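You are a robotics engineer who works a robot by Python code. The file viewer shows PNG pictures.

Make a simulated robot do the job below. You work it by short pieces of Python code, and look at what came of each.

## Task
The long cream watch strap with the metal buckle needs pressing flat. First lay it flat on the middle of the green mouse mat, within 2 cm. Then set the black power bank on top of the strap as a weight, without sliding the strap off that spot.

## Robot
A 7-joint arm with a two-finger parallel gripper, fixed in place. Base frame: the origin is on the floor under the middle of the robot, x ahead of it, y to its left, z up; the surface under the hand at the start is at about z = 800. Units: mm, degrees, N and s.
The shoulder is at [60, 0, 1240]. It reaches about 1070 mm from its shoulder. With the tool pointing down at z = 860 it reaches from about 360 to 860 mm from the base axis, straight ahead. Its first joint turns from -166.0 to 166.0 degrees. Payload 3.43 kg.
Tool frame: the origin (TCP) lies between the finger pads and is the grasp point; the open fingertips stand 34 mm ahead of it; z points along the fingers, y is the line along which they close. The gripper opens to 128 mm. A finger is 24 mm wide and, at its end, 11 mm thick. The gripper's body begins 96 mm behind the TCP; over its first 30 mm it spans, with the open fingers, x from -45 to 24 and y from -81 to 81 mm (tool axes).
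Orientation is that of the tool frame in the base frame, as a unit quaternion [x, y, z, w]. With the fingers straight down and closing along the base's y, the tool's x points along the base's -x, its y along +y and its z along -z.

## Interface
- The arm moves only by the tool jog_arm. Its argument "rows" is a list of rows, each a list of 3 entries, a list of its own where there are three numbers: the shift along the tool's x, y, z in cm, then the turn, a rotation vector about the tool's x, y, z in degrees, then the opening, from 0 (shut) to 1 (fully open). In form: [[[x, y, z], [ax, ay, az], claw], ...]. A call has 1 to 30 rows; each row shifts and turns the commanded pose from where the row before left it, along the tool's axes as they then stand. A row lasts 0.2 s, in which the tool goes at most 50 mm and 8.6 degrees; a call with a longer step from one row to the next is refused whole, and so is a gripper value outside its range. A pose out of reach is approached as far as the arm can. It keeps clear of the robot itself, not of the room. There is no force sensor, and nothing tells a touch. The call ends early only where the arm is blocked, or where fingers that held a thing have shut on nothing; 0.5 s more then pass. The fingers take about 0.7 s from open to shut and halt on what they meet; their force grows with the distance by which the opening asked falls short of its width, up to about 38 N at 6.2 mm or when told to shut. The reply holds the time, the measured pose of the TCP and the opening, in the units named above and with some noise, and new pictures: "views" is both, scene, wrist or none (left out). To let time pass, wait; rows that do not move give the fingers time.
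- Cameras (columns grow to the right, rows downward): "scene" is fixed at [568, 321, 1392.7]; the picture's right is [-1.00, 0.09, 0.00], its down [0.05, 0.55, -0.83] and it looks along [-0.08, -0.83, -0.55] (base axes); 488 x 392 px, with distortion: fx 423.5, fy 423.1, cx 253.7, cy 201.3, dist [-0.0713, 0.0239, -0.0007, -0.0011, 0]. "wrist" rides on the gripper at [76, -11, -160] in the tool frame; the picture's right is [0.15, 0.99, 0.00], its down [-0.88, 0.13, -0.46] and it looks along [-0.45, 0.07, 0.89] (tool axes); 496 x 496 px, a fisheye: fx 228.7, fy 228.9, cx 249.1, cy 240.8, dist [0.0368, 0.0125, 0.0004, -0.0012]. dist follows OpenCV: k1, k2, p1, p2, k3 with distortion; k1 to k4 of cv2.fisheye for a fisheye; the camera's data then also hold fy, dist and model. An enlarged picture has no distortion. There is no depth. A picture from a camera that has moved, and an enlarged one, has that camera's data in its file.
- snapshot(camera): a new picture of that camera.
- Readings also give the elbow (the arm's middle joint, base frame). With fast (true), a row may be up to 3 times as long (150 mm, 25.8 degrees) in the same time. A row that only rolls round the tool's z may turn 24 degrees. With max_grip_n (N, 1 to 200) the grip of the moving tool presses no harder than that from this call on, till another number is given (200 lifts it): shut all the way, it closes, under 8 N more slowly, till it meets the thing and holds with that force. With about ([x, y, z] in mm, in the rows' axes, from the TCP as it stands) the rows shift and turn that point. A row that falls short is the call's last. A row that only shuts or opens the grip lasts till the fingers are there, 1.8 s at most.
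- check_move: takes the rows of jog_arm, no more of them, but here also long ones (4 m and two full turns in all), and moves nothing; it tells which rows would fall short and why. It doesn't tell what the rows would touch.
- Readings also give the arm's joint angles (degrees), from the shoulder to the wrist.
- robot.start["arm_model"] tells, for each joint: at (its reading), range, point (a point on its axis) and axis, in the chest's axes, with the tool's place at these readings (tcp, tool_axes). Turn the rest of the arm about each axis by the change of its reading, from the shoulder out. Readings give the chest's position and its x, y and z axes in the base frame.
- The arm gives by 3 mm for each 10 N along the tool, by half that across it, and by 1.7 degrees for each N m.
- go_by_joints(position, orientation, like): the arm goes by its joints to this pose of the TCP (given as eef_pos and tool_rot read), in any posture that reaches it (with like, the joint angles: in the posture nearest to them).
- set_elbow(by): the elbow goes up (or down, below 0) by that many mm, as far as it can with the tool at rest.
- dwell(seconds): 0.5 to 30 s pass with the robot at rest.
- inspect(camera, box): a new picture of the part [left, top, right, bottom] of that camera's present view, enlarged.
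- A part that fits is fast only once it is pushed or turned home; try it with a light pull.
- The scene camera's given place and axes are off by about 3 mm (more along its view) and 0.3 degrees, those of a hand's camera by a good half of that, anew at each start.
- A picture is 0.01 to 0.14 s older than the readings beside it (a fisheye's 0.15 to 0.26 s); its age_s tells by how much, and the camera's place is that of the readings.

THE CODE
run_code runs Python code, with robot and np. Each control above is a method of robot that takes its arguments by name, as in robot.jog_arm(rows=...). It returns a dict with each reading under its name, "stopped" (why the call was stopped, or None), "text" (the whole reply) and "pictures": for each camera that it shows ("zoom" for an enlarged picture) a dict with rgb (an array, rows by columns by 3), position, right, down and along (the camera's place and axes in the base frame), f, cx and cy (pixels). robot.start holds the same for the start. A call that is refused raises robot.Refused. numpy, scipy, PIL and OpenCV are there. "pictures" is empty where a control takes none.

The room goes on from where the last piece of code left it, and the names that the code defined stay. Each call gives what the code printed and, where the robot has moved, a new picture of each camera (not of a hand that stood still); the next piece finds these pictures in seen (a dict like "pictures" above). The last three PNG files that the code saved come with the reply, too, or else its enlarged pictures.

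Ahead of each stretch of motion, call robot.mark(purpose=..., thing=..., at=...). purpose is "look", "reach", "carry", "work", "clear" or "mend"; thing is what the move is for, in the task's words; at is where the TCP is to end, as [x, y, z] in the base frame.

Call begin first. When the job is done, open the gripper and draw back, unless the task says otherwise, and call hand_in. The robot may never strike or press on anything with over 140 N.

Request:
begin()

```text
The code runs in /workdir/runs/start0.
time_s: 0.0
eef_pos: [641.8, -56.4, 1028.0]
tool_rot: [0.0, 1.0, 0.0, 0.0]
finger_gap: 128.1
joint angles: [52.6, 94.1, -88.4, 101.1, -85.7, 90.7, -131.3]
elbow: [355.3, -323.0, 1271.9]
chest position: [59.5, -0.5, 1240.0]
chest axes: [[1.0, -0.0002, 0.0001], [0.0002, 1.0, 0.0001], [-0.0001, -0.0001, 1.0]]
at 0 s; pictures: scene, wrist
```

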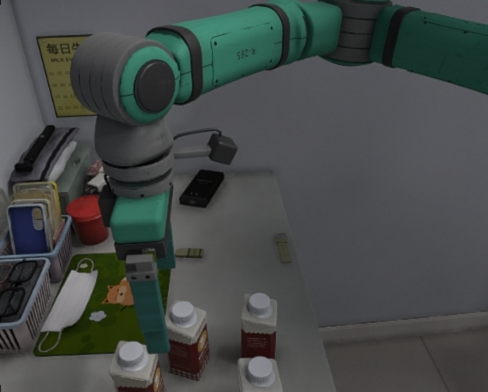

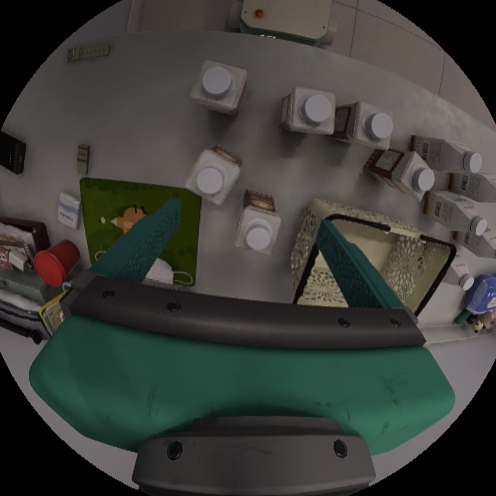

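```python
print(robot.start.keys())
for k,v in robot.start.items():
    if k!='pictures': print(k, v)
for c,p in robot.start['pictures'].items():
    print(c,{k:v for k,v in p.items() if k!='rgb'})
z1=robot.inspect(camera='scene', box=[240,200,330,280])
z2=robot.inspect(camera='scene', box=[20,220,220,380])
z3=robot.inspect(camera='scene', box=[160,150,250,220])
for z in (z1,z2,z3):
    p=z['pictures']['zoom']; print({k:v for k,v in p.items() if k!='rgb'}, p['rgb'].shape)
```

```text
dict_keys(['stopped', 'text', 'time_s', 'eef_pos', 'tool_rot', 'finger_gap', 'joint angles', 'elbow', 'chest position', 'chest axes', 'pictures', 'arm_model'])
stopped None
text time_s: 0.0
eef_pos: [641.8, -56.4, 1028.0]
tool_rot: [0.0, 1.0, 0.0, 0.0]
finger_gap: 128.1
joint angles: [52.6, 94.1, -88.4, 101.1, -85.7, 90.7, -131.3]
elbow: [355.3, -323.0, 1271.9]
chest position: [59.5, -0.5, 1240.0]
chest axes: [[1.0, -0.0002, 0.0001], [0.0002, 1.0, 0.0001], [-0.0001, -0.0001, 1.0]]
time_s 0.0
eef_pos [641.8, -56.4, 1028.0]
tool_rot [0.0, 1.0, 0.0, 0.0]
finger_gap 128.1
joint angles [52.6, 94.1, -88.4, 101.1, -85.7, 90.7, -131.3]
elbow [355.3, -323.0, 1271.9]
chest position [59.5, -0.5, 1240.0]
chest axes [[1.0, -0.0002, 0.0001], [0.0002, 1.0, 0.0001], [-0.0001, -0.0001, 1.0]]
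arm_model {'at': [52.57, 94.08, -88.45, 101.12, -85.69, 90.74, -131.35], 'range': [[-164.0, 164.0], [-84.0, 124.0], [-147.0, 147.0], [2.0, 147.0], [-164.0, 164.0], [-115.0, 115.0], [-172.0, 172.0]], 'point': [[0.1, 0.1, 100.2], [0.1, 0.1, 0.2], [79.1, -103.2, 9.4], [295.7, -319.4, 32.2], [407.5, -253.7, 36.8], [580.7, -57.0, 40.2], [580.7, -57.0, -29.8]], 'axis': [[-0.0001, -0.0001, -1.0], [-0.7941, -0.6078, 0.0001], [0.6063, -0.792, 0.0712], [-0.0648, 0.0401, 0.9971], [0.6608, 0.7504, 0.0127], [-0.7505, 0.6609, 0.0001], [-0.0001, 0.0, -1.0]], 'slides': [False, False, False, False, False, False, False], 'tcp': [580.7, -57.0, -210.8], 'tool_axes': [[-1.0, 0.0004, 0.0001], [0.0004, 1.0, 0.0], [-0.0001, 0.0, -1.0]]}
scene {'position': array([ 568. ,  321. , 1392.7]), 'right': array([-0.9955,  0.0949,  0.    ]), 'down': array([ 0.0526,  0.5522, -0.8321]), 'along': array([-0.0789, -0.8283, -0.5547]), 'f': 423.5, 'cx': 253.7, 'cy': 201.3, 'fy': 423.1, 'dist': array([-0.0713,  0.0239, -0.0007, -0.0011,  0.    ]), 'model': 'radial', 'age_s': 0.032}
wrist {'position': array([ 564.4,  -69.4, 1189. ]), 'right': array([-0.1467,  0.9892,  0.001 ]), 'down': array([0.8807, 0.1302, 0.4554]), 'along': array([ 0.4504,  0.0677, -0.8902]), 'f': 228.7, 'cx': 249.1, 'cy': 240.8, 'fy': 228.9, 'dist': array([ 0.0368,  0.0125,  0.0004, -0.0012]), 'model': 'fisheye', 'age_s': 0.189}
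{'position': array([ 568. ,  321. , 1392.7]), 'right': array([-0.9955,  0.0949,  0.    ]), 'down': array([ 0.0526,  0.5522, -0.8321]), 'along': array([-0.0789, -0.8283, -0.5547]), 'f': 2060.8, 'cx': 90.6, 'cy': 6.2, 'age_s': 0.032} (392, 488, 3)
{'position': array([ 568. ,  321. , 1392.7]), 'right': array([-0.9955,  0.0949,  0.    ]), 'down': array([ 0.0526,  0.5522, -0.8321]), 'along': array([-0.0789, -0.8283, -0.5547]), 'f': 998.8, 'cx': 567.4, 'cy': -43.9, 'age_s': 0.032} (392, 488, 3)
{'position': array([ 568. ,  321. , 1392.7]), 'right': array([-0.9955,  0.0949,  0.    ]), 'down': array([ 0.0526,  0.5522, -0.8321]), 'along': array([-0.0789, -0.8283, -0.5547]), 'f': 2288.3, 'cx': 507.9, 'cy': 284.2, 'age_s': 0.032} (392, 488, 3)
at 0 s; pictures: 002_zoom.png, 003_zoom.png, 004_zoom.png
```

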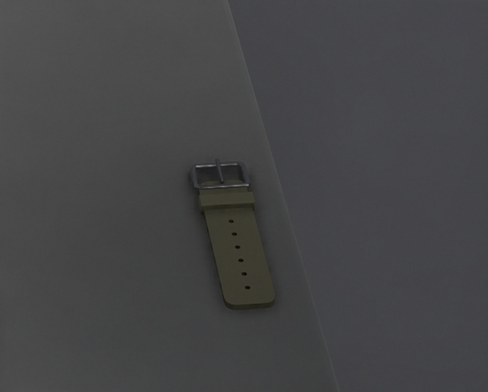

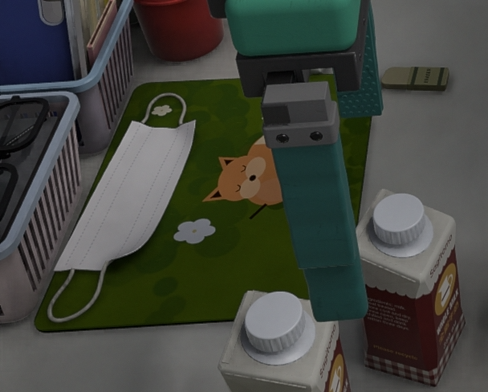

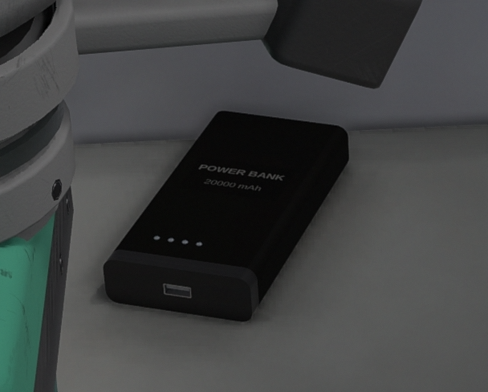

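```python
w1=robot.inspect(camera='wrist', box=[50,20,130,90])
w2=robot.inspect(camera='wrist', box=[50,130,230,310])
w3=robot.inspect(camera='wrist', box=[0,100,110,210])
for z in (w1,w2,w3):
    p=z['pictures']['zoom']; print({k:v for k,v in p.items() if k!='rgb'}, p['rgb'].shape)
```

```text
{'position': array([ 564.4,  -69.4, 1189. ]), 'right': array([-0.1467,  0.9892,  0.001 ]), 'down': array([0.8807, 0.1302, 0.4554]), 'along': array([ 0.4504,  0.0677, -0.8902]), 'f': 333.8, 'cx': 715.6, 'cy': 715.6, 'age_s': 0.189} (496, 496, 3)
{'position': array([ 564.4,  -69.4, 1189. ]), 'right': array([-0.1467,  0.9892,  0.001 ]), 'down': array([0.8807, 0.1302, 0.4554]), 'along': array([ 0.4504,  0.0677, -0.8902]), 'f': 431.0, 'cx': 532.0, 'cy': 308.6, 'age_s': 0.189} (496, 496, 3)
{'position': array([ 564.4,  -69.4, 1189. ]), 'right': array([-0.1467,  0.9892,  0.001 ]), 'down': array([0.8807, 0.1302, 0.4554]), 'along': array([ 0.4504,  0.0677, -0.8902]), 'f': 248.9, 'cx': 533.7, 'cy': 533.7, 'age_s': 0.189} (496, 496, 3)
at 0 s; pictures: 005_zoom.png, 006_zoom.png, 007_zoom.png
```

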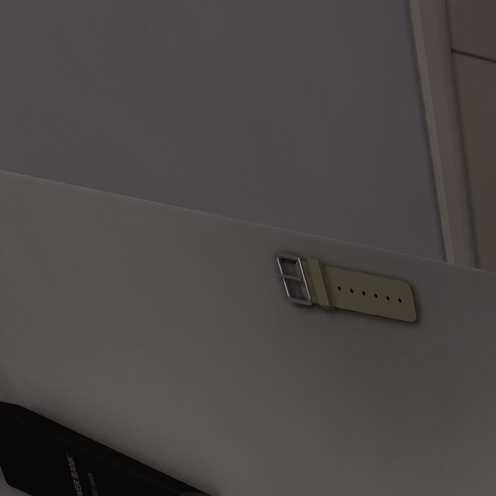

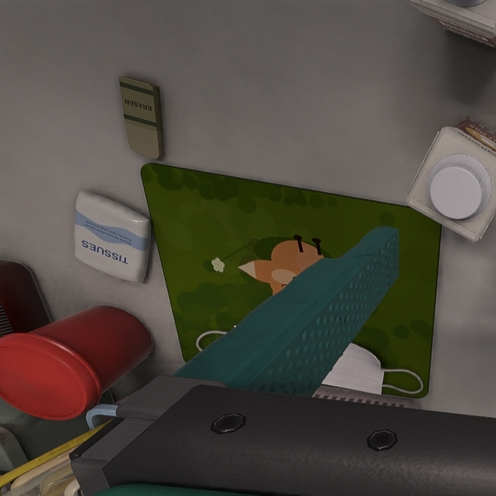

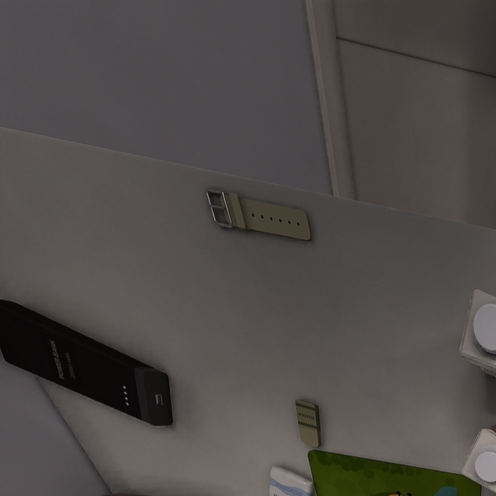

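```python
import cv2
from scipy.spatial.transform import Rotation as Rot
from PIL import Image
np.set_printoptions(precision=1,suppress=True)
def ray(p,u,v):
    m=p.get('model')
    K=np.array([[p['f'],0,p['cx']],[0,p.get('fy',p['f']),p['cy']],[0,0,1.]])
    pt=np.array([[[u,v]]],float)
    if m=='fisheye': x,y=cv2.fisheye.undistortPoints(pt,K,np.array(p['dist'],float)).ravel()
    elif m=='radial': x,y=cv2.undistortPoints(pt,K,np.array(p['dist'],float)).ravel()
    else: x,y=(u-p['cx'])/p['f'],(v-p['cy'])/p['f']
    d=x*np.array(p['right'])+y*np.array(p['down'])+np.array(p['along'])
    return np.array(p['position'],float),d/np.linalg.norm(d)
def onz(p,u,v,z):
    o,d=ray(p,u,v); return o+d*(z-o[2])/d[2]
def tri(*obs):
    A=np.zeros((3,3));b=np.zeros(3);R=[]
    for p,u,v in obs:
        o,d=ray(p,u,v);M=np.eye(3)-np.outer(d,d);A+=M;b+=M@o;R.append((o,M))
    x=np.linalg.solve(A,b)
    return x,[round(float(np.linalg.norm(M@(x-o))),1) for o,M in R]
def proj(p,X):
    X=np.atleast_2d(np.array(X,float))-p['position']
    C=np.stack([X@p['right'],X@p['down'],X@p['along']],1)
    K=np.array([[p['f'],0,p['cx']],[0,p.get('fy',p['f']),p['cy']],[0,0,1.]])
    m=p.get('model')
    if m=='fisheye': return cv2.fisheye.projectPoints(C[:,None],np.zeros(3),np.zeros(3),K,np.array(p['dist'],float))[0][:,0]
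    return cv2.projectPoints(C[:,None],np.zeros(3),np.zeros(3),K,np.array(p['dist'],float) if m=='radial' else None)[0][:,0]
Z=lambda r:r['pictures']['zoom']
print('strap holes')
print(tri((Z(z1),231,221),(Z(w1),339,288)))
print(tri((Z(z1),247.5,287.5),(Z(w1),400,300)))
print('buckle tongue', tri((Z(z1),221,181),(Z(w1),298,279)))
print('mat corners')
print(tri((Z(z2),35,329),(Z(w2),429,398)))
for n,(u,v) in dict(a=(35,331),b=(133,82)).items(): print(n,onz(Z(z2),u,v,803))
for n,(u,v) in dict(a=(429,399),c=(139,162),d=(443,209)).items(): print(n,onz(Z(w2),u,v,803))
print('pb leds',tri((Z(z3),157,238),(Z(w3),126.5,403)),tri((Z(z3),199,244),(Z(w3),124,387)))
print('usb',tri((Z(z3),177,290),(Z(w3),159,399)))
print('eraser', tri((Z(z2),448,68),(Z(w2),120,77)))
```

```text
strap holes
(array([ 434.8, -383.4,  804.5]), [4.0, 4.0])
(array([ 434.4, -338.8,  804.1]), [3.9, 3.9])
buckle tongue (array([ 434.9, -411.9,  805.1]), [4.3, 4.3])
mat corners
(array([ 889.9, -138.5,  801.5]), [0.2, 0.2])
a [ 888.7 -135.8  803. ]
b [ 890.5 -394.2  803. ]
a [ 889.8 -138.1  803. ]
c [ 669.4 -393.6  803. ]
d [ 671.9 -134.   803. ]
pb leds (array([ 654.8, -706.4,  744.8]), [1.0, 1.0]) (array([ 631.8, -695.3,  746.5]), [1.6, 1.6])
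usb (array([ 640.9, -642. ,  753.6]), [2.1, 2.1])
eraser (array([ 608.5, -405.7,  786.7]), [2.5, 2.5])
at 0 s; pictures: none, as the robot has not moved
```

```python
for z in (800,):
    print('scene strap', [onz(Z(z1),u,v,z+4) for u,v in [(218,163),(231,221),(247.5,287.5),(250,304),(206,210),(254,208),(224,300),(274,298)]])
    print('wrist strap', [onz(Z(w1),u,v,z+4) for u,v in [(283,279),(339,288),(400,300),(414,302),(324,265),(333,307),(411,282),(416,320)]])
print('pb bottom scene', onz(Z(z3),105,301,800), onz(Z(z3),250,322,800))
for h in (820,825,830):
    print(h,'pb top scene',[onz(Z(z3),u,v,h) for u,v in [(104,263),(253,283),(349,126),(219,109)]])
    print(h,'leds', onz(Z(z3),157,238,h), onz(Z(w3),126.5,403,h))
print('mask', [onz(Z(z2),u,v,805) for u,v in [(196,121),(180,175),(150,240),(103,270),(133,122),(55,270)]])
print('cup base', onz(Z(z2),185,60,800))
print('cartons', tri((robot.start['pictures']['scene'],183,311),(robot.start['pictures']['wrist'],209,181)),
 tri((robot.start['pictures']['scene'],260,302),(robot.start['pictures']['wrist'],216,80)),
 tri((robot.start['pictures']['scene'],131,352),(robot.start['pictures']['wrist'],258,237)))
z4=robot.inspect(camera='scene', box=[0,100,150,280])
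z5=robot.inspect(camera='scene', box=[150,120,310,280])
im=robot.start['pictures']['scene']['rgb']
Image.fromarray((255*(im/255.)**0.6).astype(np.uint8)).resize((976,784),Image.LANCZOS).save('s.png')
im=robot.start['pictures']['wrist']['rgb']
Image.fromarray((255*(im/255.)**0.6).astype(np.uint8)).resize((992,992),Image.LANCZOS).save('w.png')
Image.fromarray((255*(Z(z4)['rgb']/255.)**0.6).astype(np.uint8)).save('z4.png')
```

```text
scene strap [array([ 438. , -422.4,  804. ]), array([ 438.4, -380.4,  804. ]), array([ 438.1, -335.9,  804. ]), array([ 438.7, -325.5,  804. ]), array([ 448.4, -389.1,  804. ]), array([ 426.7, -388.5,  804. ]), array([ 449.2, -329. ,  804. ]), array([ 427.9, -328.2,  804. ])]
wrist strap [array([ 432. , -427.8,  804. ]), array([ 430.7, -386.6,  804. ]), array([ 430.4, -341.3,  804. ]), array([ 429.9, -330.6,  804. ]), array([ 419.6, -393.7,  804. ]), array([ 442.3, -395.1,  804. ]), array([ 419.1, -330.1,  804. ]), array([ 440.2, -331.6,  804. ])]
pb bottom scene [ 670.3 -567.8  800. ] [ 603.6 -544.3  800. ]
820 pb top scene [array([ 668.9, -569.1,  820. ]), array([ 601. , -546.1,  820. ]), array([ 552.6, -684.7,  820. ]), array([ 617.9, -708.4,  820. ])]
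820 leds [ 645.4 -588.3  820. ] [ 638.8 -597.6  820. ]
825 pb top scene [array([ 668. , -561.4,  825. ]), array([ 600.7, -538.5,  825. ]), array([ 552.7, -675.9,  825. ]), array([ 617.4, -699.4,  825. ])]
825 leds [ 644.7 -580.3  825. ] [ 637.8 -590.5  825. ]
830 pb top scene [array([ 667.1, -553.6,  830. ]), array([ 600.5, -530.9,  830. ]), array([ 552.8, -667.1,  830. ]), array([ 617. , -690.5,  830. ])]
830 leds [ 644.  -572.4  830. ] [ 636.8 -583.3  830. ]
mask [array([ 822.7, -334.9,  805. ]), array([ 822.2, -272.3,  805. ]), array([ 829.5, -207.1,  805. ]), array([ 856.4, -182.2,  805. ]), array([ 875.7, -338.7,  805. ]), array([ 890.8, -185.5,  805. ])]
cup base [ 852.4 -425.1  800. ]
cartons (array([ 629.6, -108.6,  918.6]), [1.1, 1.1]) (array([ 514.3, -112.7,  923.3]), [3.2, 3.2]) (array([693.9, -38.8, 922.7]), [1.8, 1.8])
at 0 s; pictures: s.png, w.png, z4.png
```

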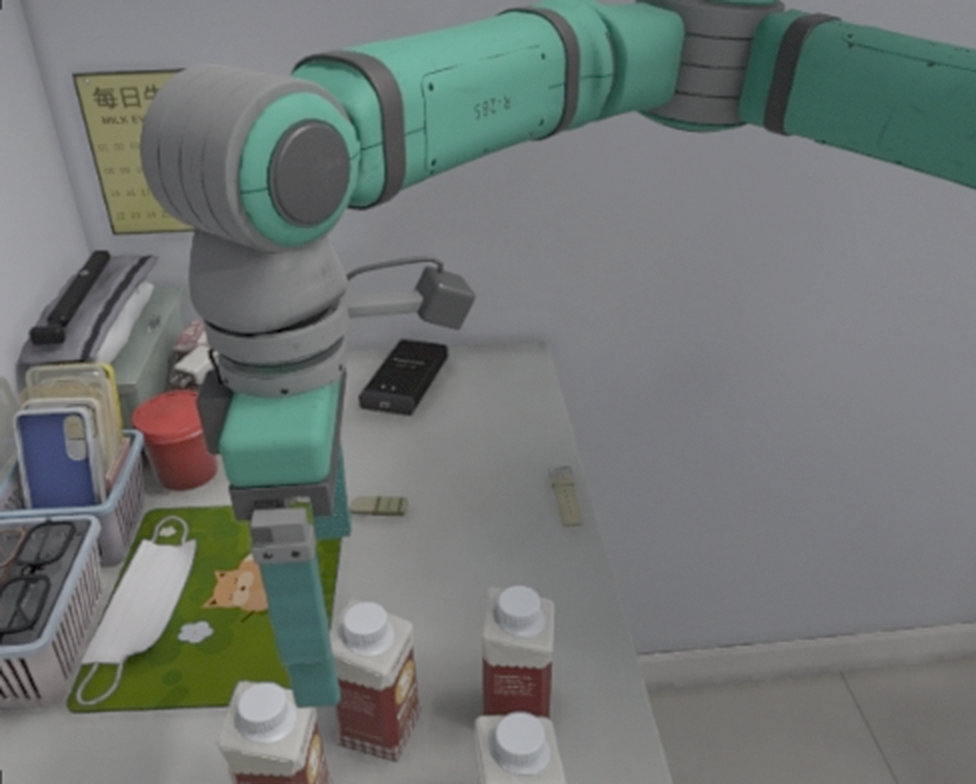

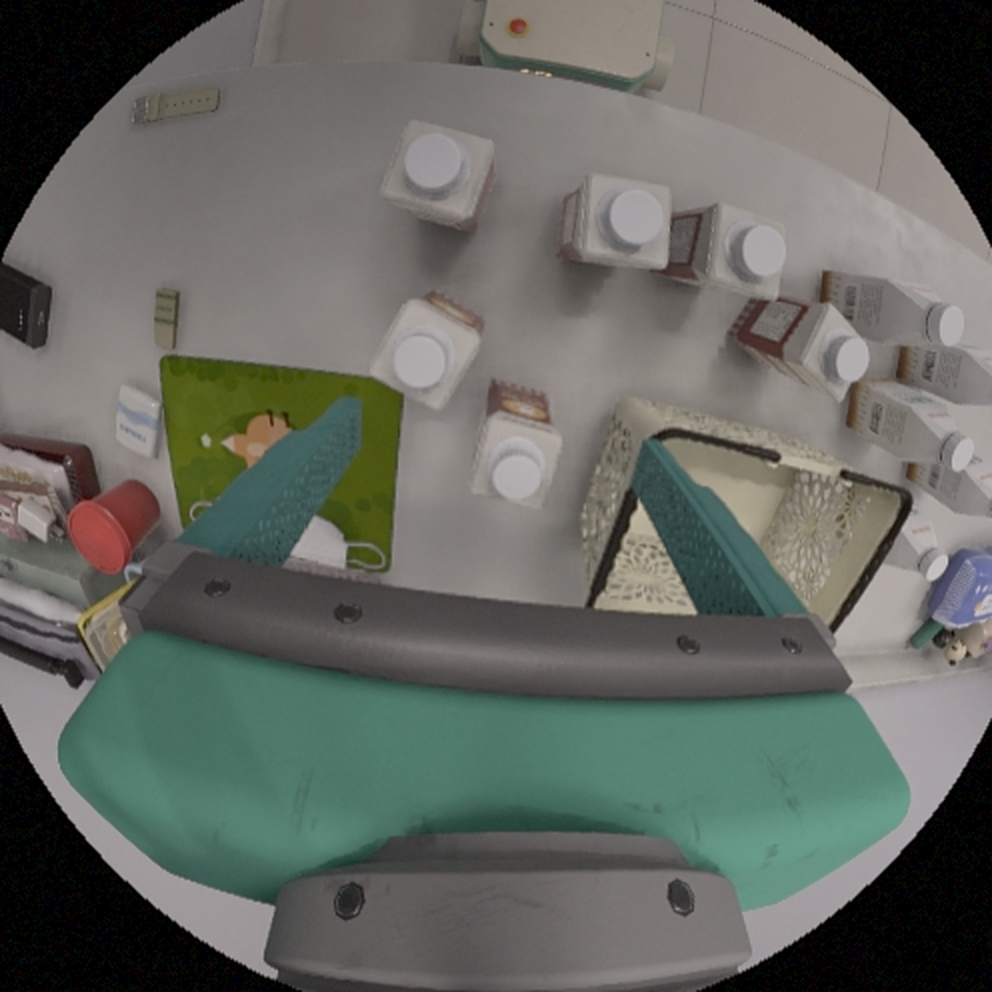

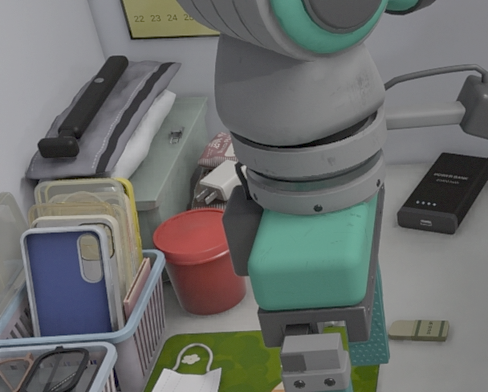

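```python
from scipy.spatial.transform import Slerp
cmd_p=np.array(robot.start['eef_pos'],float); cmd_R=Rot.from_quat(robot.start['tool_rot']); cmd_g=1.0
def ori(yaw,lean=0):
    # yaw: heading of tool x in the base frame; lean: fingers tilt away from the camera side
    x=np.array([np.cos(np.radians(yaw)),np.sin(np.radians(yaw)),0]); z=np.array([0,0,-1.]); y=np.cross(z,x)
    return Rot.from_matrix(np.stack([x,y,z],1))*Rot.from_rotvec([0,-np.radians(lean),0])
def rows_of(poses,p=None,R=None):
    p=cmd_p if p is None else p; R=cmd_R if R is None else R; rows=[]
    for q,S,g in poses:
        q=np.array(q,float)
        rows.append([(R.inv().apply(q-p)/10).tolist(),np.degrees((R.inv()*S).as_rotvec()).tolist(),float(g)]); p,R=q,S
    return rows
print(ori(90,10).as_matrix().round(2).tolist())
for name,ps in dict(
  strap=[([434,-373,900],ori(90),.4),([434,-373,834],ori(90),.4)],
  mat=[([434,-373,900],ori(90),.4),([780,-262,900],ori(90),.4),([780,-262,836],ori(90),.4)],
  pb0=[([780,-262,900],ori(90),.4),([608,-628,900],ori(70),.4),([608,-628,838],ori(70),.4)],
  pb8=[([780,-262,900],ori(90),.4),([609,-625,900],ori(70,8),.4),([609,-625,838],ori(70,8),.4)],
  pb12=[([780,-262,900],ori(90),.4),([610,-623,900],ori(70,12),.4),([610,-623,838],ori(70,12),.4)],
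  pb16=[([780,-262,900],ori(90),.4),([610,-621,900],ori(70,16),.4),([610,-621,838],ori(70,16),.4)],
  ).items():
    print(name, robot.check_move(rows=rows_of(ps))['text'])
S0=robot.start['pictures']['scene']; W0=robot.start['pictures']['wrist']
print('table far corner',onz(S0,273,170,800),'edge',onz(S0,322,327,800), onz(Z(z1),284,200,800))
```

```text
[[0.0, 1.0, 0.0], [0.98, 0.0, -0.17], [-0.17, 0.0, -0.98]]
strap every row is in reach
mat every row is in reach
pb0 would fall short: row 2, 3 (row 2: the arm is stretched; short by 34.0 mm and 2.0 degrees; no clear posture reaches the last pose from here; it does with the tool turned by [-10.0, -28.0, 0.0] degrees about the base axes)
pb8 would fall short: row 3 (row 3: the arm is stretched; short by 19.0 mm and 0.0 degrees; no clear posture reaches the last pose from here; it does with the tool turned by [-10.0, -28.0, 4.0] degrees about the base axes)
pb12 every row is in reach
pb16 every row is in reach
table far corner [ 413.9 -718.5  800. ] edge [ 402.  -156.1  800. ] [ 411.3 -397.7  800. ]
at 0 s; pictures: scene, wrist
```

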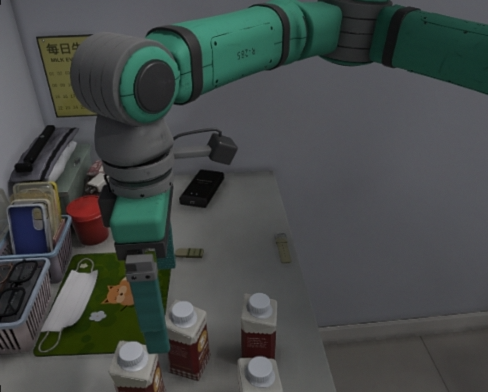

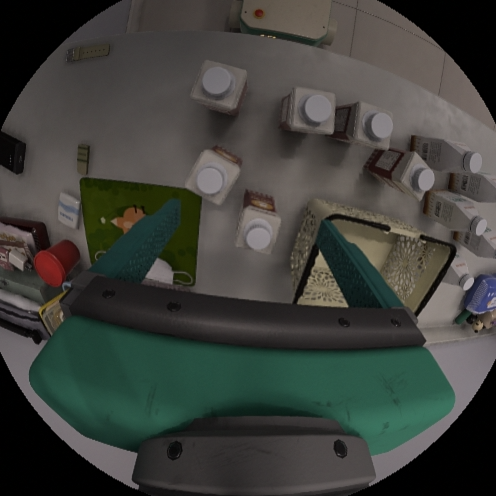

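```python
from math import comb
def curve(ctrl,R1=None,g1=None,step=38,rstep=7.5,nmin=2,rspan=(0,1),gspan=(0,1)):
    P=np.array([cmd_p]+[np.array(c,float) for c in ctrl]); k=len(P)-1
    R1=cmd_R if R1 is None else R1; g1=cmd_g if g1 is None else g1
    t=np.linspace(0,1,600)
    B=sum(comb(k,i)*((1-t)**(k-i)*t**i)[:,None]*P[i] for i in range(k+1))
    s=np.r_[0,np.cumsum(np.linalg.norm(np.diff(B,axis=0),axis=1))]; L=max(s[-1],1e-6)
    sl=Slerp([0,1],Rot.concatenate([cmd_R,R1]))
    for n in range(nmin,31):
        m=(np.arange(n)+.5)/n; v=np.sin(np.clip(np.minimum(m,1-m)/.25,0,1)*np.pi/2); f=np.cumsum(v)/v.sum()
        sp=lambda a,span: float(np.clip((a-span[0])/(span[1]-span[0]),0,1))
        poses=[(np.array([np.interp(a*L,s,B[:,j]) for j in range(3)]),sl(sp(a,rspan)),cmd_g+(g1-cmd_g)*sp(a,gspan)) for a in f]
        rows=rows_of(poses)
        if max(np.linalg.norm(r[0]) for r in rows)*10<=step and max(np.linalg.norm(r[1]) for r in rows)<=rstep: return poses
    raise ValueError('too long')
def run(poses,**kw):
    global cmd_p,cmd_R,cmd_g
    r=robot.jog_arm(rows=rows_of(poses),**kw)
    cmd_p,cmd_R,cmd_g=np.array(poses[-1][0],float),poses[-1][1],poses[-1][2]
    print(r['text']); print('stopped',r['stopped'],'cmd',cmd_p,'err',np.array(r['eef_pos'])-cmd_p,np.degrees((cmd_R.inv()*Rot.from_quat(r['tool_rot'])).as_rotvec()))
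    return r
def save(p,name,g=0.6,s=2):
    im=(255*(p['rgb']/255.)**g).astype(np.uint8); Image.fromarray(im).resize((im.shape[1]*s,im.shape[0]*s),Image.LANCZOS).save(name)
ps=curve([[520,-260,1028],[432,-373,980],[432,-373,890]],ori(90),0.38,step=42)
print(len(ps),robot.check_move(rows=rows_of(ps))['text'])
robot.mark(purpose='reach',thing='long cream watch strap',at=[432,-373,835])
r1=run(ps,views='both')
W1=r1['pictures']['wrist']
uv=proj(W1,[[432,-376,804]])[0]; print(uv)
a1=robot.inspect(camera='wrist',box=[int(uv[0]-70),int(uv[1]-70),int(uv[0]+70),int(uv[1]+70)])
save(Z(a1),'a.png'); save(W1,'w.png')
```

```text
15 every row is in reach
time_s: 3.5
eef_pos: [431.0, -373.4, 889.2]
tool_rot: [0.708, 0.707, -0.002, 0.001]
finger_gap: 49.9
joint angles: [96.1, 85.8, -100.2, 110.5, -97.8, 82.0, -74.6]
elbow: [55.1, -432.7, 1201.0]
joints allow a turn about the tool's z of: [250.0, -90.0]
chest position: [59.5, -0.5, 1240.0]
chest axes: [[1.0, -0.0002, 0.0001], [0.0002, 1.0, 0.0001], [-0.0001, -0.0001, 1.0]]
stopped None cmd [ 432. -373.  890.] err [-1.  -0.4 -0.8] [ 0.1 -0.2  0.1]
[250.1 201.8]
at 4 s; pictures: scene, wrist, a.png, w.png
```

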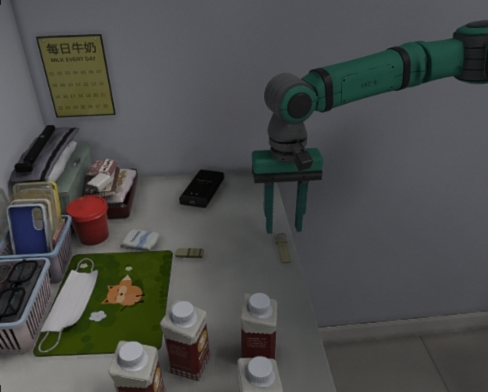

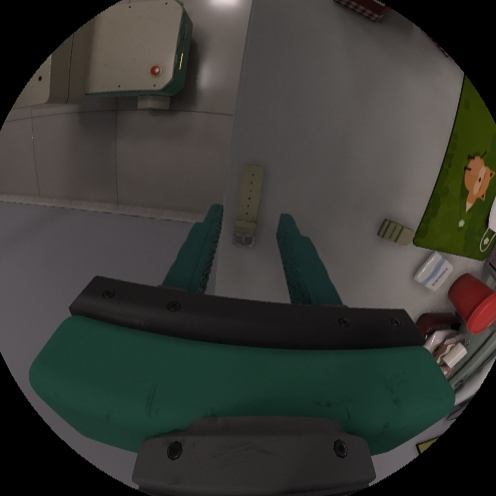

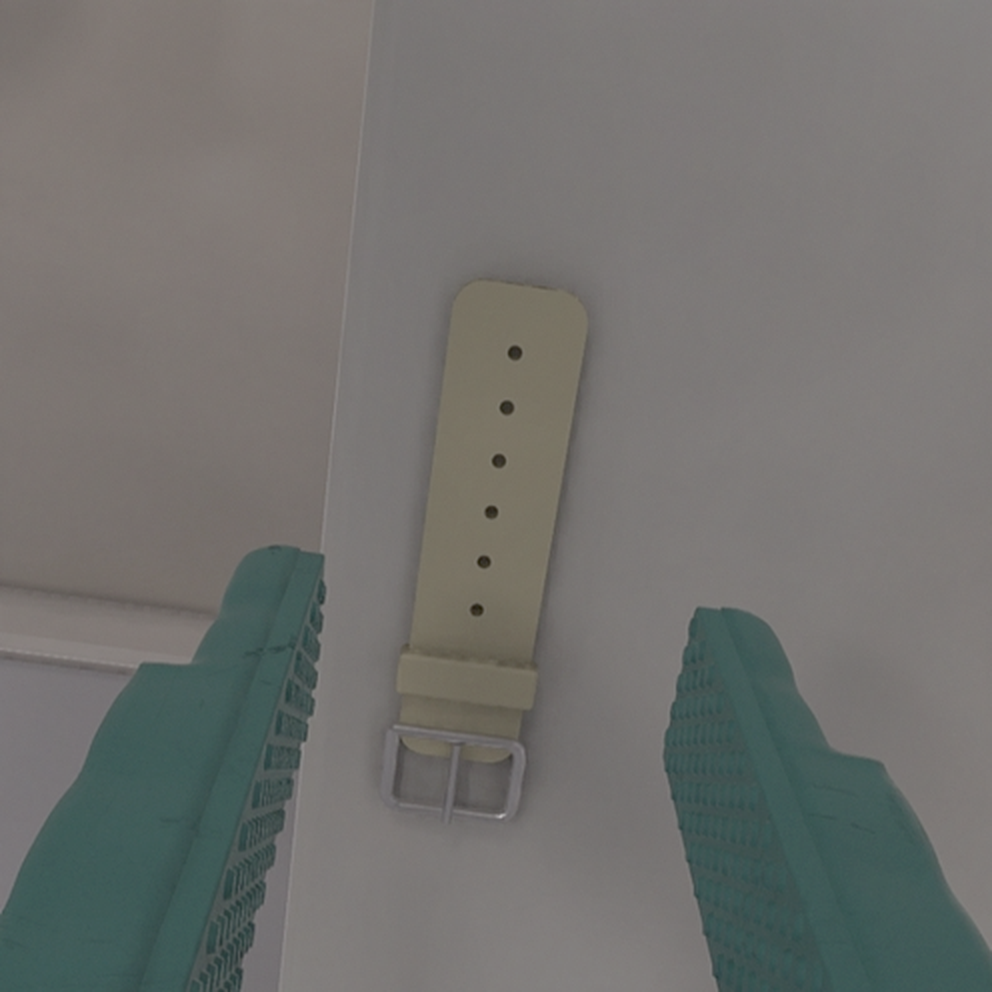

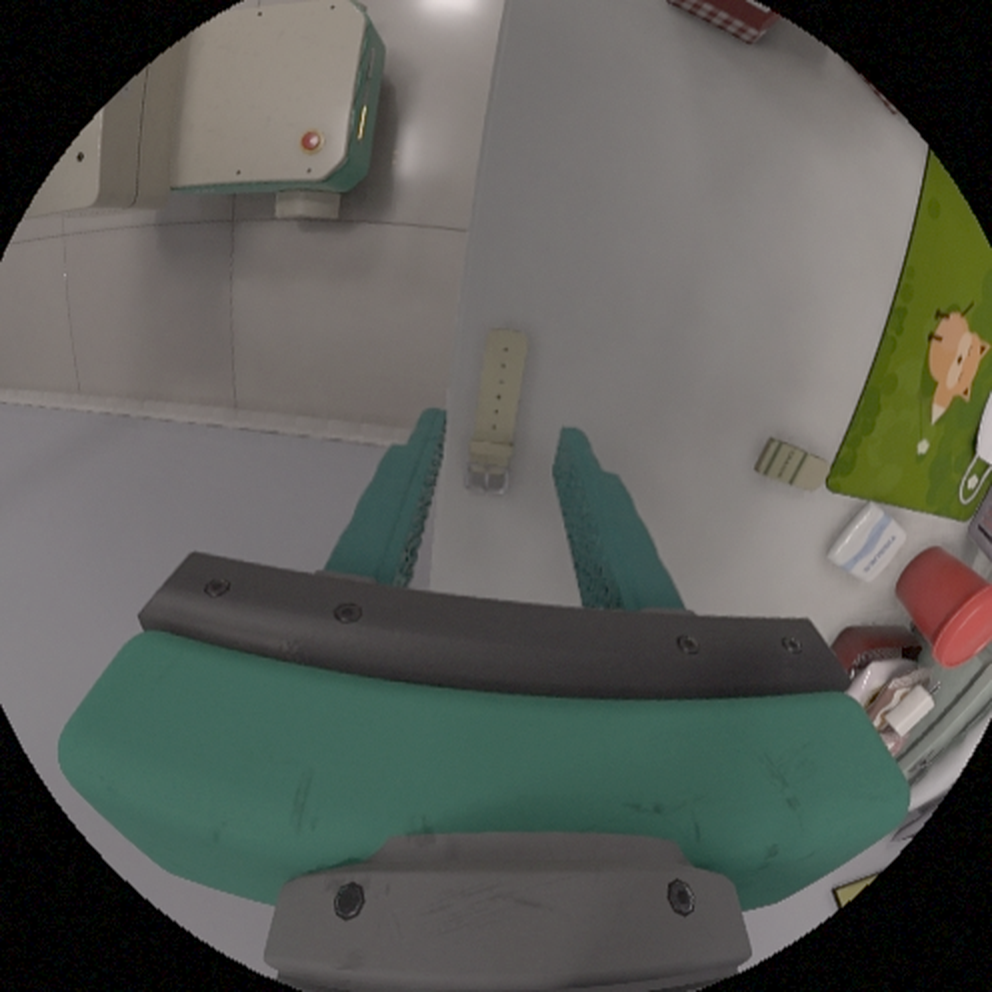

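```python
A=Z(a1); print({k:v for k,v in A.items() if k!='rgb'})
print('hole1',tri((A,476.5/2,609.5/2),(Z(w1),339,288)), tri((A,476.5/2,609.5/2),(Z(z1),231,221)))
print('hole6',tri((A,514.5/2,352.5/2),(Z(w1),400,300)), tri((A,514.5/2,352.5/2),(Z(z1),247.5,287.5)))
for n,(u,v) in dict(end=(524,284),h6=(515,353),h1=(477,610),kl=(400,656),kr=(535,672),l=(412,640),r=(535,655),l2=(452,310),r2=(587,325),buck=(448,822),edge=(345,340)).items(): print(n,onz(A,u/2,v/2,804))
tipz=r1['eef_pos'][2]-34
print('tips',onz(A,324/2,555/2,tipz),onz(A,696/2,608/2,tipz))
m1=robot.inspect(camera='scene', box=[25,235,185,365])
m2=robot.inspect(camera='wrist', box=[370,130,496,270])
m3=robot.inspect(camera='scene', box=[245,205,325,270])
save(Z(m1),'a.png');save(Z(m2),'b.png');save(Z(m3),'c.png')
```

```text
{'position': array([ 419.9, -299.3, 1049.9]), 'right': array([ 1. ,  0.1, -0. ]), 'down': array([ 0.1, -0.9,  0.5]), 'along': array([ 0.1, -0.5, -0.9]), 'f': 732.2, 'cx': 244.4, 'cy': 392.4, 'age_s': 0.204}
hole1 (array([ 430. , -391. ,  799.9]), [1.2, 1.2]) (array([ 433.3, -396.4,  789.7]), [2.1, 2.1])
hole6 (array([ 429.7, -345.4,  799.4]), [1.2, 1.2]) (array([ 433.3, -348.2,  792.2]), [2.3, 2.3])
end [ 430.4 -334.4  804. ]
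h6 [ 430.6 -345.3  804. ]
h1 [ 430.8 -390.5  804. ]
kl [ 418.3 -401.2  804. ]
kr [ 443.  -400.7  804. ]
l [ 420.1 -397.9  804. ]
r [ 442.4 -397.5  804. ]
l2 [ 419.5 -340.1  804. ]
r2 [ 441.5 -339.2  804. ]
buck [ 431.5 -433.9  804. ]
edge [ 402.8 -347.4  804. ]
tips [ 406.5 -366.6  855.2] [ 459.  -366.7  855.2]
at 4 s; pictures: a.png, b.png, c.png
```

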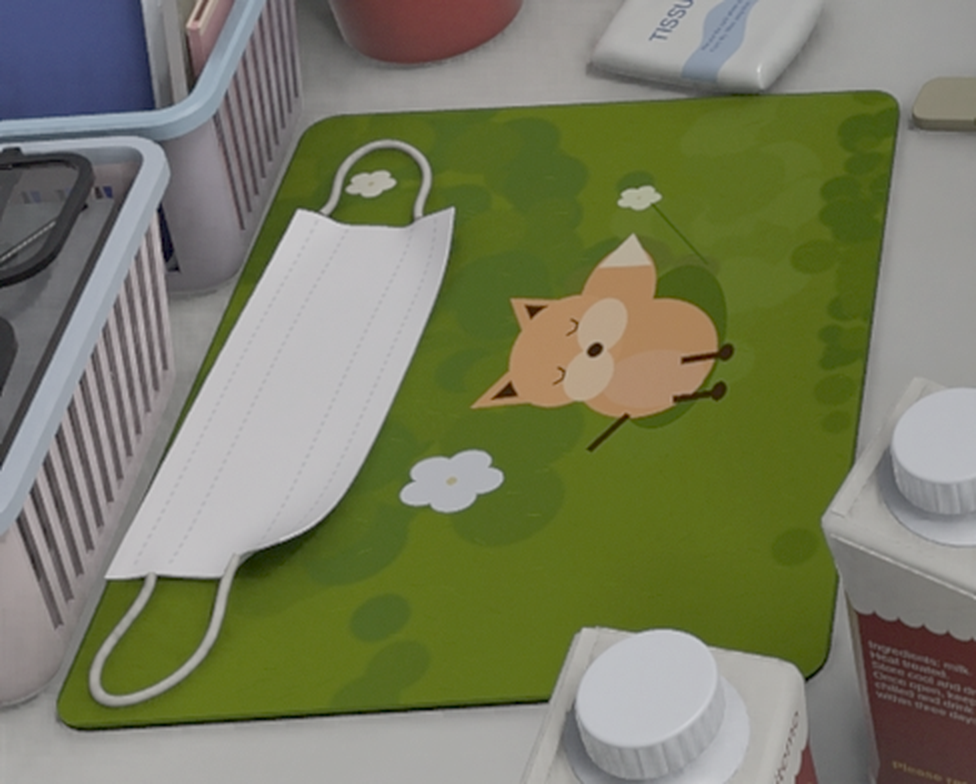

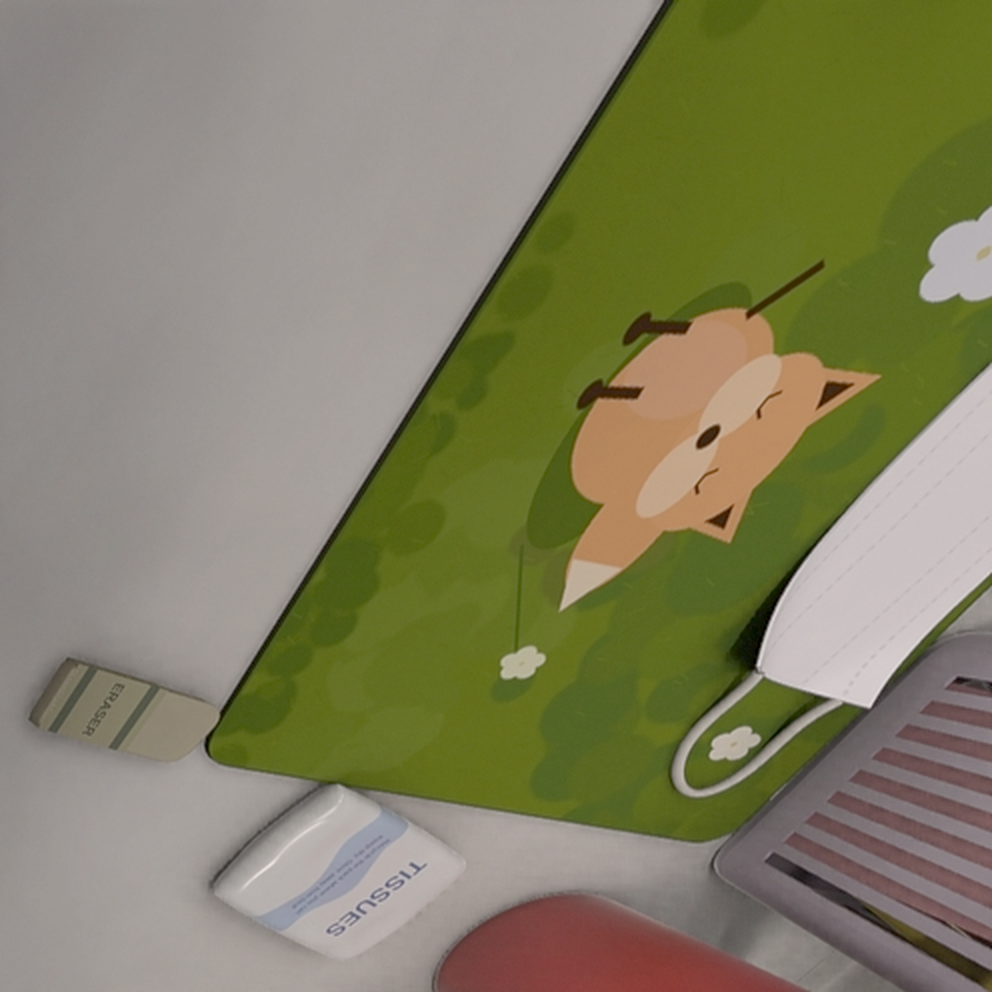

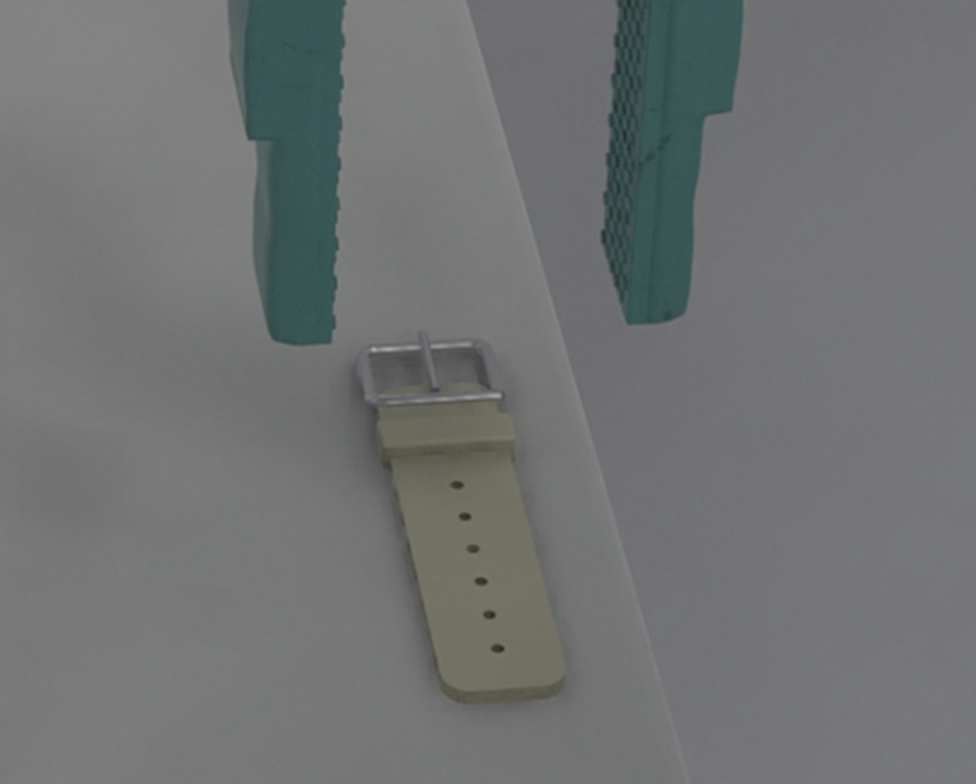

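```python
from scipy.optimize import least_squares
M1,M2,M3=Z(m1),Z(m2),Z(m3)
h=lambda u,v:((u+.5)/2-.5,(v+.5)/2-.5)
poses_={0:(np.array(robot.start['eef_pos']),Rot.from_quat(robot.start['tool_rot'])),1:(np.array(r1['eef_pos']),Rot.from_quat(r1['tool_rot']))}
for k,p in ((0,W0),(0,Z(w1)),(1,W1),(1,A),(1,M2)):
    P,R=poses_[k]; print(k,R.inv().apply(p['position']-P).round(2).tolist(),R.inv().apply(p['along']).round(4).tolist(),R.inv().apply(p['right']).round(4).tolist())
obs=[ # name, pose id ('s' scene), picture, u, v
('h1',0,Z(w1),339,288),('h6',0,Z(w1),400,300),
('h1',1,A,*h(476.5,609.5)),('h6',1,A,*h(514.5,352.5)),
('h1','s',M3,*h(457,484.5)),('h6','s',M3,*h(497.5,648.5)),
('nose',1,M2,*h(708,436)),('nose','s',M1,*h(595,349.5)),
('tail',1,M2,*h(559,611)),('tail','s',M1,*h(634,234)),('tail',0,Z(w2),238,266.5),
('fl',1,M2,*h(522,663)),('fl','s',M1,*h(639,197.5)),('fl',0,Z(w2),218,265),
('f1',1,M2,*h(591,394)),('f1','s',M1,*h(726,352)),('f1',0,Z(w2),299,237.5),
('f2',1,M2,*h(637,329)),('f2','s',M1,*h(718,391)),('f2',0,Z(w2),317,240.5),
('stick',1,M2,*h(823,263)),('stick','s',M1,*h(589,449)),
('ear',1,M2,*h(881,375)),('ear','s',M1,*h(471,408)),
('fl2',1,M2,*h(735,743)),('fl2','s',M1,*h(371,184)),
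('c1',0,W0,209,181),('c1','s',S0,183,311),('c2',0,W0,216,80),('c2','s',S0,260,302),('c3',0,W0,258,237),('c3','s',S0,131,352),
('tl',1,A,*h(324,555)),('tr',1,A,*h(696,608)),('tl','s',M3,*h(627,323)),('tr','s',M3,*h(331,343)),
]
tips=[('tl','tr',1)]
def ba(obs,tips,flat=('nose','tail','fl','f1','f2','stick','ear','fl2')):
    names=sorted({o[0] for o in obs}); ids=sorted(poses_)
    X0=np.array([tri(*[(o[2],o[3],o[4]) for o in obs if o[0]==n])[0] for n in names])
    nb=12+6*len(ids)
    def fix(x,k,p):
        q=dict(p)
        if k=='s': dR=Rot.from_rotvec(np.radians(x[3:6])); pos=p['position']+x[0:3]
        else:
            P,R=poses_[k]; j=12+6*ids.index(k)
            dP=Rot.from_rotvec(np.radians(x[j+3:j+6]))
            dR=dP*Rot.from_rotvec(R.apply(np.radians(x[9:12]))); pos=P+x[j:j+3]+dP.apply(p['position']-P+R.apply(x[6:9]))
        q['position']=pos
        for a in('right','down','along'): q[a]=dR.apply(np.array(p[a]))
        return q
    def res(x):
        X=dict(zip(names,x[nb:].reshape(-1,3))); r=[]
        for n,k,p,u,v in obs: r+=list((proj(fix(x,k,p),X[n])[0]-[u,v])/(1.0 if n[0] in'ct' else 0.6))
        r+=list(x[0:3]/3.5)+list(x[3:6]/.3)+list(x[6:9]/1.7)+list(x[9:12]/.17)
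        for i in range(len(ids)): r+=list(x[12+6*i:15+6*i]/.6)+list(x[15+6*i:18+6*i]/.12)
        zs=np.array([X[n][2] for n in flat]); r+=list((zs-zs.mean())/.1); r.append((X['h1'][2]-X['h6'][2])/.1)
        r.append((X['h1'][2]-zs.mean()-.5)/1.5)
        for a,b,k in tips:
            P,R=poses_[k]; j=12+6*ids.index(k)
            ta,tb=[R.inv().apply(X[n]-P-x[j:j+3]) for n in (a,b)]
            r+=[(ta[2]-33.7)/.5,(tb[2]-33.7)/.5,(ta[1]+tb[1])/.5,(ta[0]-tb[0])/.5,(ta[0]-9)/3]
        return np.array(r)
    s=least_squares(res,np.r_[np.zeros(nb),X0.ravel()])
    sd=np.sqrt(np.diag(np.linalg.inv(s.jac.T@s.jac)))
    print('cost',s.cost,'cam',s.x[:nb].round(2).tolist())
    for n,X,e in zip(names,s.x[nb:].reshape(-1,3),sd[nb:].reshape(-1,3)): print(n,X,e)
    return (lambda k,p:fix(s.x,k,p)),s.x
fx,xs=ba(obs,tips)
```

```text
0 [77.4, -13.0, -161.0] [-0.4504, 0.0677, 0.8902] [0.1467, 0.9892, -0.001]
0 [77.4, -13.0, -161.0] [-0.4504, 0.0677, 0.8902] [0.1467, 0.9892, -0.001]
1 [73.4, -11.43, -161.0] [-0.4497, 0.0675, 0.8906] [0.1479, 0.989, -0.0003]
1 [73.4, -11.43, -161.0] [-0.4497, 0.0675, 0.8906] [0.1479, 0.989, -0.0003]
1 [73.4, -11.43, -161.0] [-0.4497, 0.0675, 0.8906] [0.1479, 0.989, -0.0003]
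cost 5.883785632014922 cam [-3.27, 2.46, 3.01, -0.2, 0.14, -0.22, 0.67, -1.2, 1.48, 0.11, 0.06, 0.0, 0.02, -0.15, -0.1, 0.03, -0.02, -0.01, 0.08, 0.08, 0.01, 0.03, 0.06, 0.01]
c1 [ 625.6 -109.3  922.4] [1.4 1.6 3.2]
c2 [ 510.6 -114.7  923.8] [1.3 1.5 3.2]
c3 [690.  -40.8 924.4] [1.7 1.3 2.5]
ear [ 795.1 -250.9  801.3] [1.5 1.3 1.2]
f1 [ 717.1 -267.3  801.3] [1.3 1.2 1.2]
f2 [ 717.6 -250.6  801.3] [1.3 1.1 1.2]
fl [ 756.3 -345.5  801.3] [1.4 1.5 1.2]
fl2 [ 851.8 -361.6  801.3] [1.8 1.7 1.2]
h1 [ 429.  -389.7  801.2] [0.7 1.3 1. ]
h6 [ 428.8 -344.4  801.2] [0.6 1.2 1. ]
nose [ 759.8 -272.6  801.3] [1.4 1.3 1.2]
stick [ 754.7 -229.4  801.3] [1.4 1.2 1.2]
tail [ 755.3 -327.2  801.3] [1.5 1.5 1.2]
tl [ 405.1 -365.   855.7] [0.6 1.2 0.7]
tr [ 457.1 -365.   855.4] [0.6 1.2 0.7]
at 4 s; pictures: none, as the robot has not moved
```

```python
robot.mark(purpose='reach',thing='long cream watch strap',at=[430,-382,833.5])
r2=run(curve([[430,-382,865],[430,-382,839]],g1=0.31,step=20),views='both')
W2=r2['pictures']['wrist']
uv=proj(W2,[[430,-378,802]])[0]; print(uv)
a2=robot.inspect(camera='wrist',box=[int(uv[0]-60),int(uv[1]-60),int(uv[0]+60),int(uv[1]+60)])
s2=robot.inspect(camera='scene', box=[245,205,325,270])
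save(Z(a2),'a.png'); save(Z(s2),'b.png')
```

```text
time_s: 4.5
eef_pos: [428.5, -383.7, 840.3]
tool_rot: [0.708, 0.707, -0.001, 0.001]
finger_gap: 39.8
joint angles: [96.2, 82.1, -103.9, 107.6, -102.0, 79.5, -76.5]
elbow: [50.9, -433.0, 1172.0]
joints allow a turn about the tool's z of: [260.0, -90.0]
chest position: [59.4, -0.4, 1240.1]
chest axes: [[1.0, -0.0002, 0.0002], [0.0002, 1.0, 0.0], [-0.0002, 0.0, 1.0]]
stopped None cmd [ 430. -382.  839.] err [-1.5 -1.7  1.3] [ 0.  -0.2  0.1]
[252.6 212.1]
at 4 s; pictures: scene, wrist, a.png, b.png
```

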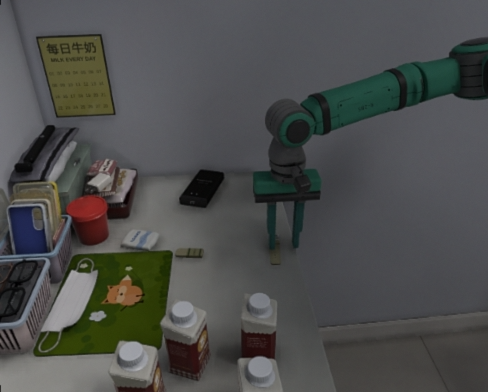

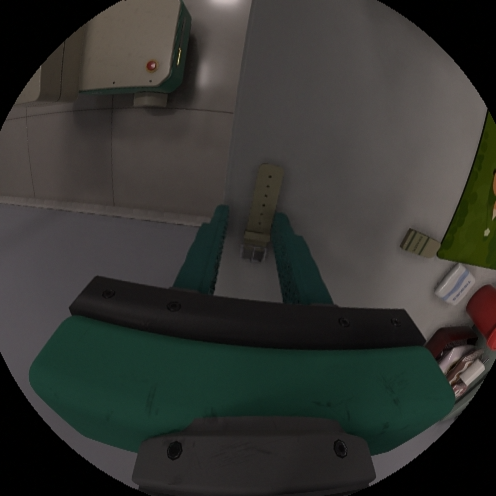

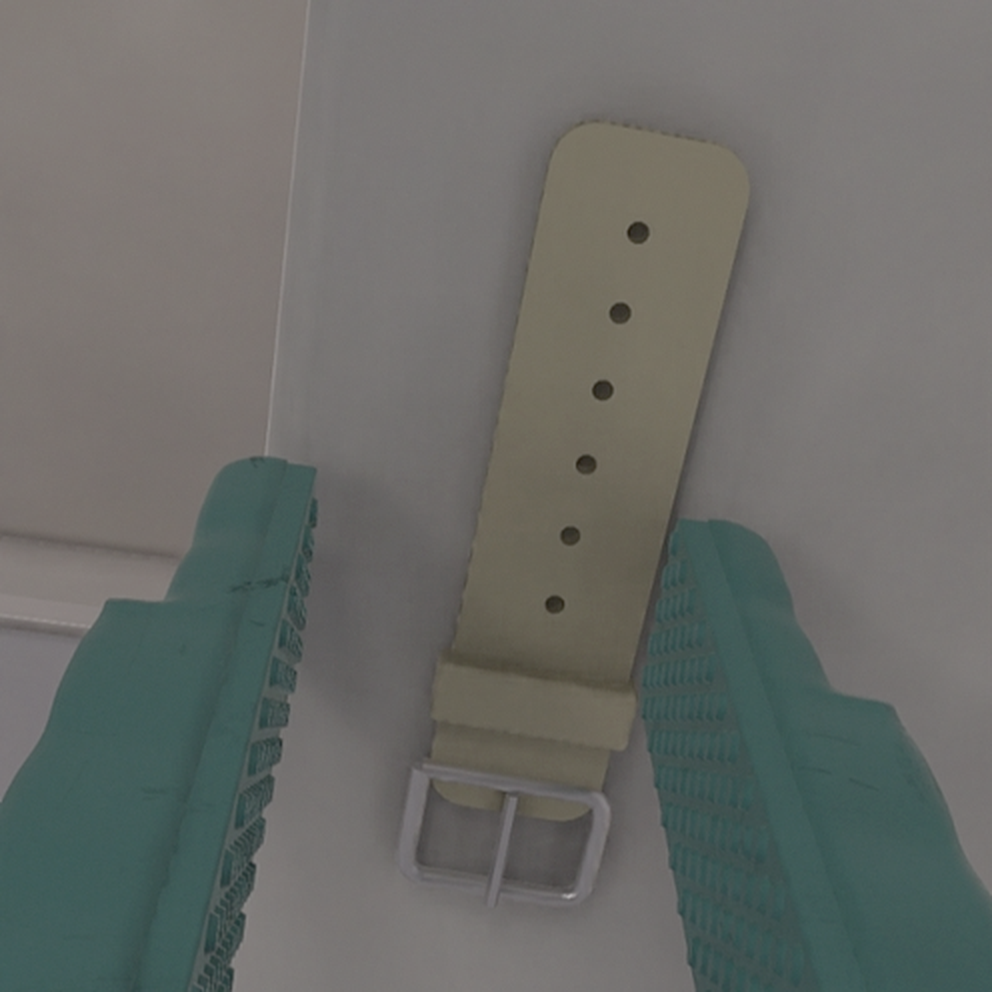

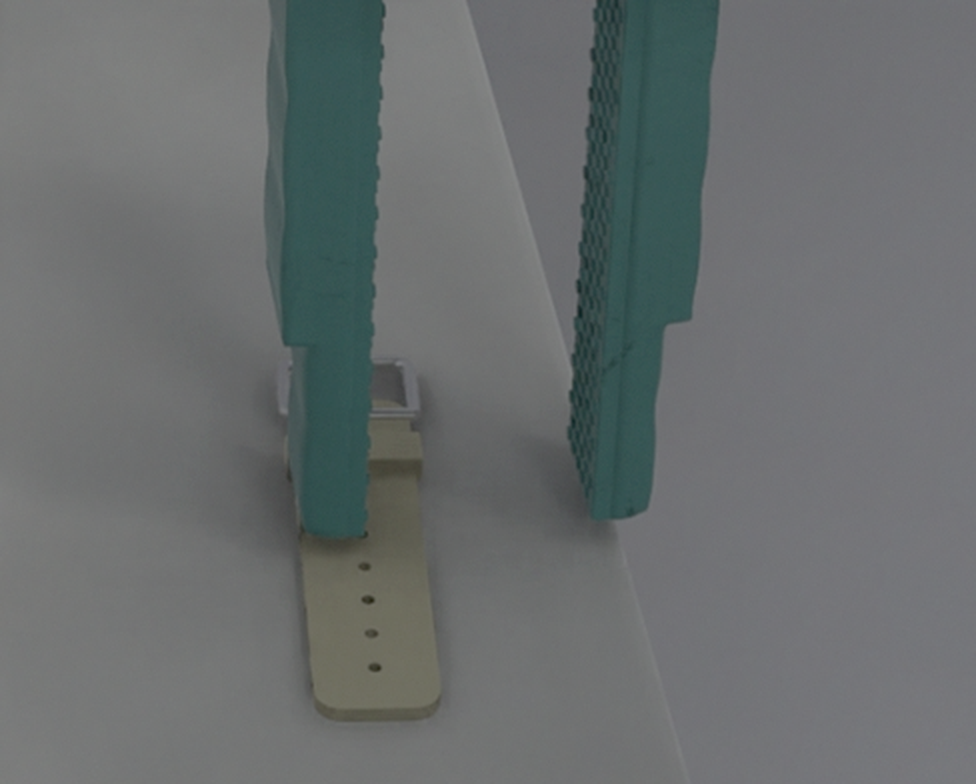

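```python
import time
time.sleep(1.0)
sw=robot.snapshot(camera='wrist'); print(sw['text'])
a3=robot.inspect(camera='wrist',box=[200,150,320,270])
s3=robot.inspect(camera='scene', box=[245,205,325,270])
print(a3['text'], Z(a3)['age_s'], Z(s3)['age_s'])
save(Z(a3),'a.png'); save(Z(s3),'b.png'); save(sw['pictures']['wrist'],'w.png')
```

```text
taken
3.85 times; it has an f, cx and cy of its own 0.18 0.056
at 4 s; pictures: a.png, b.png, w.png
```

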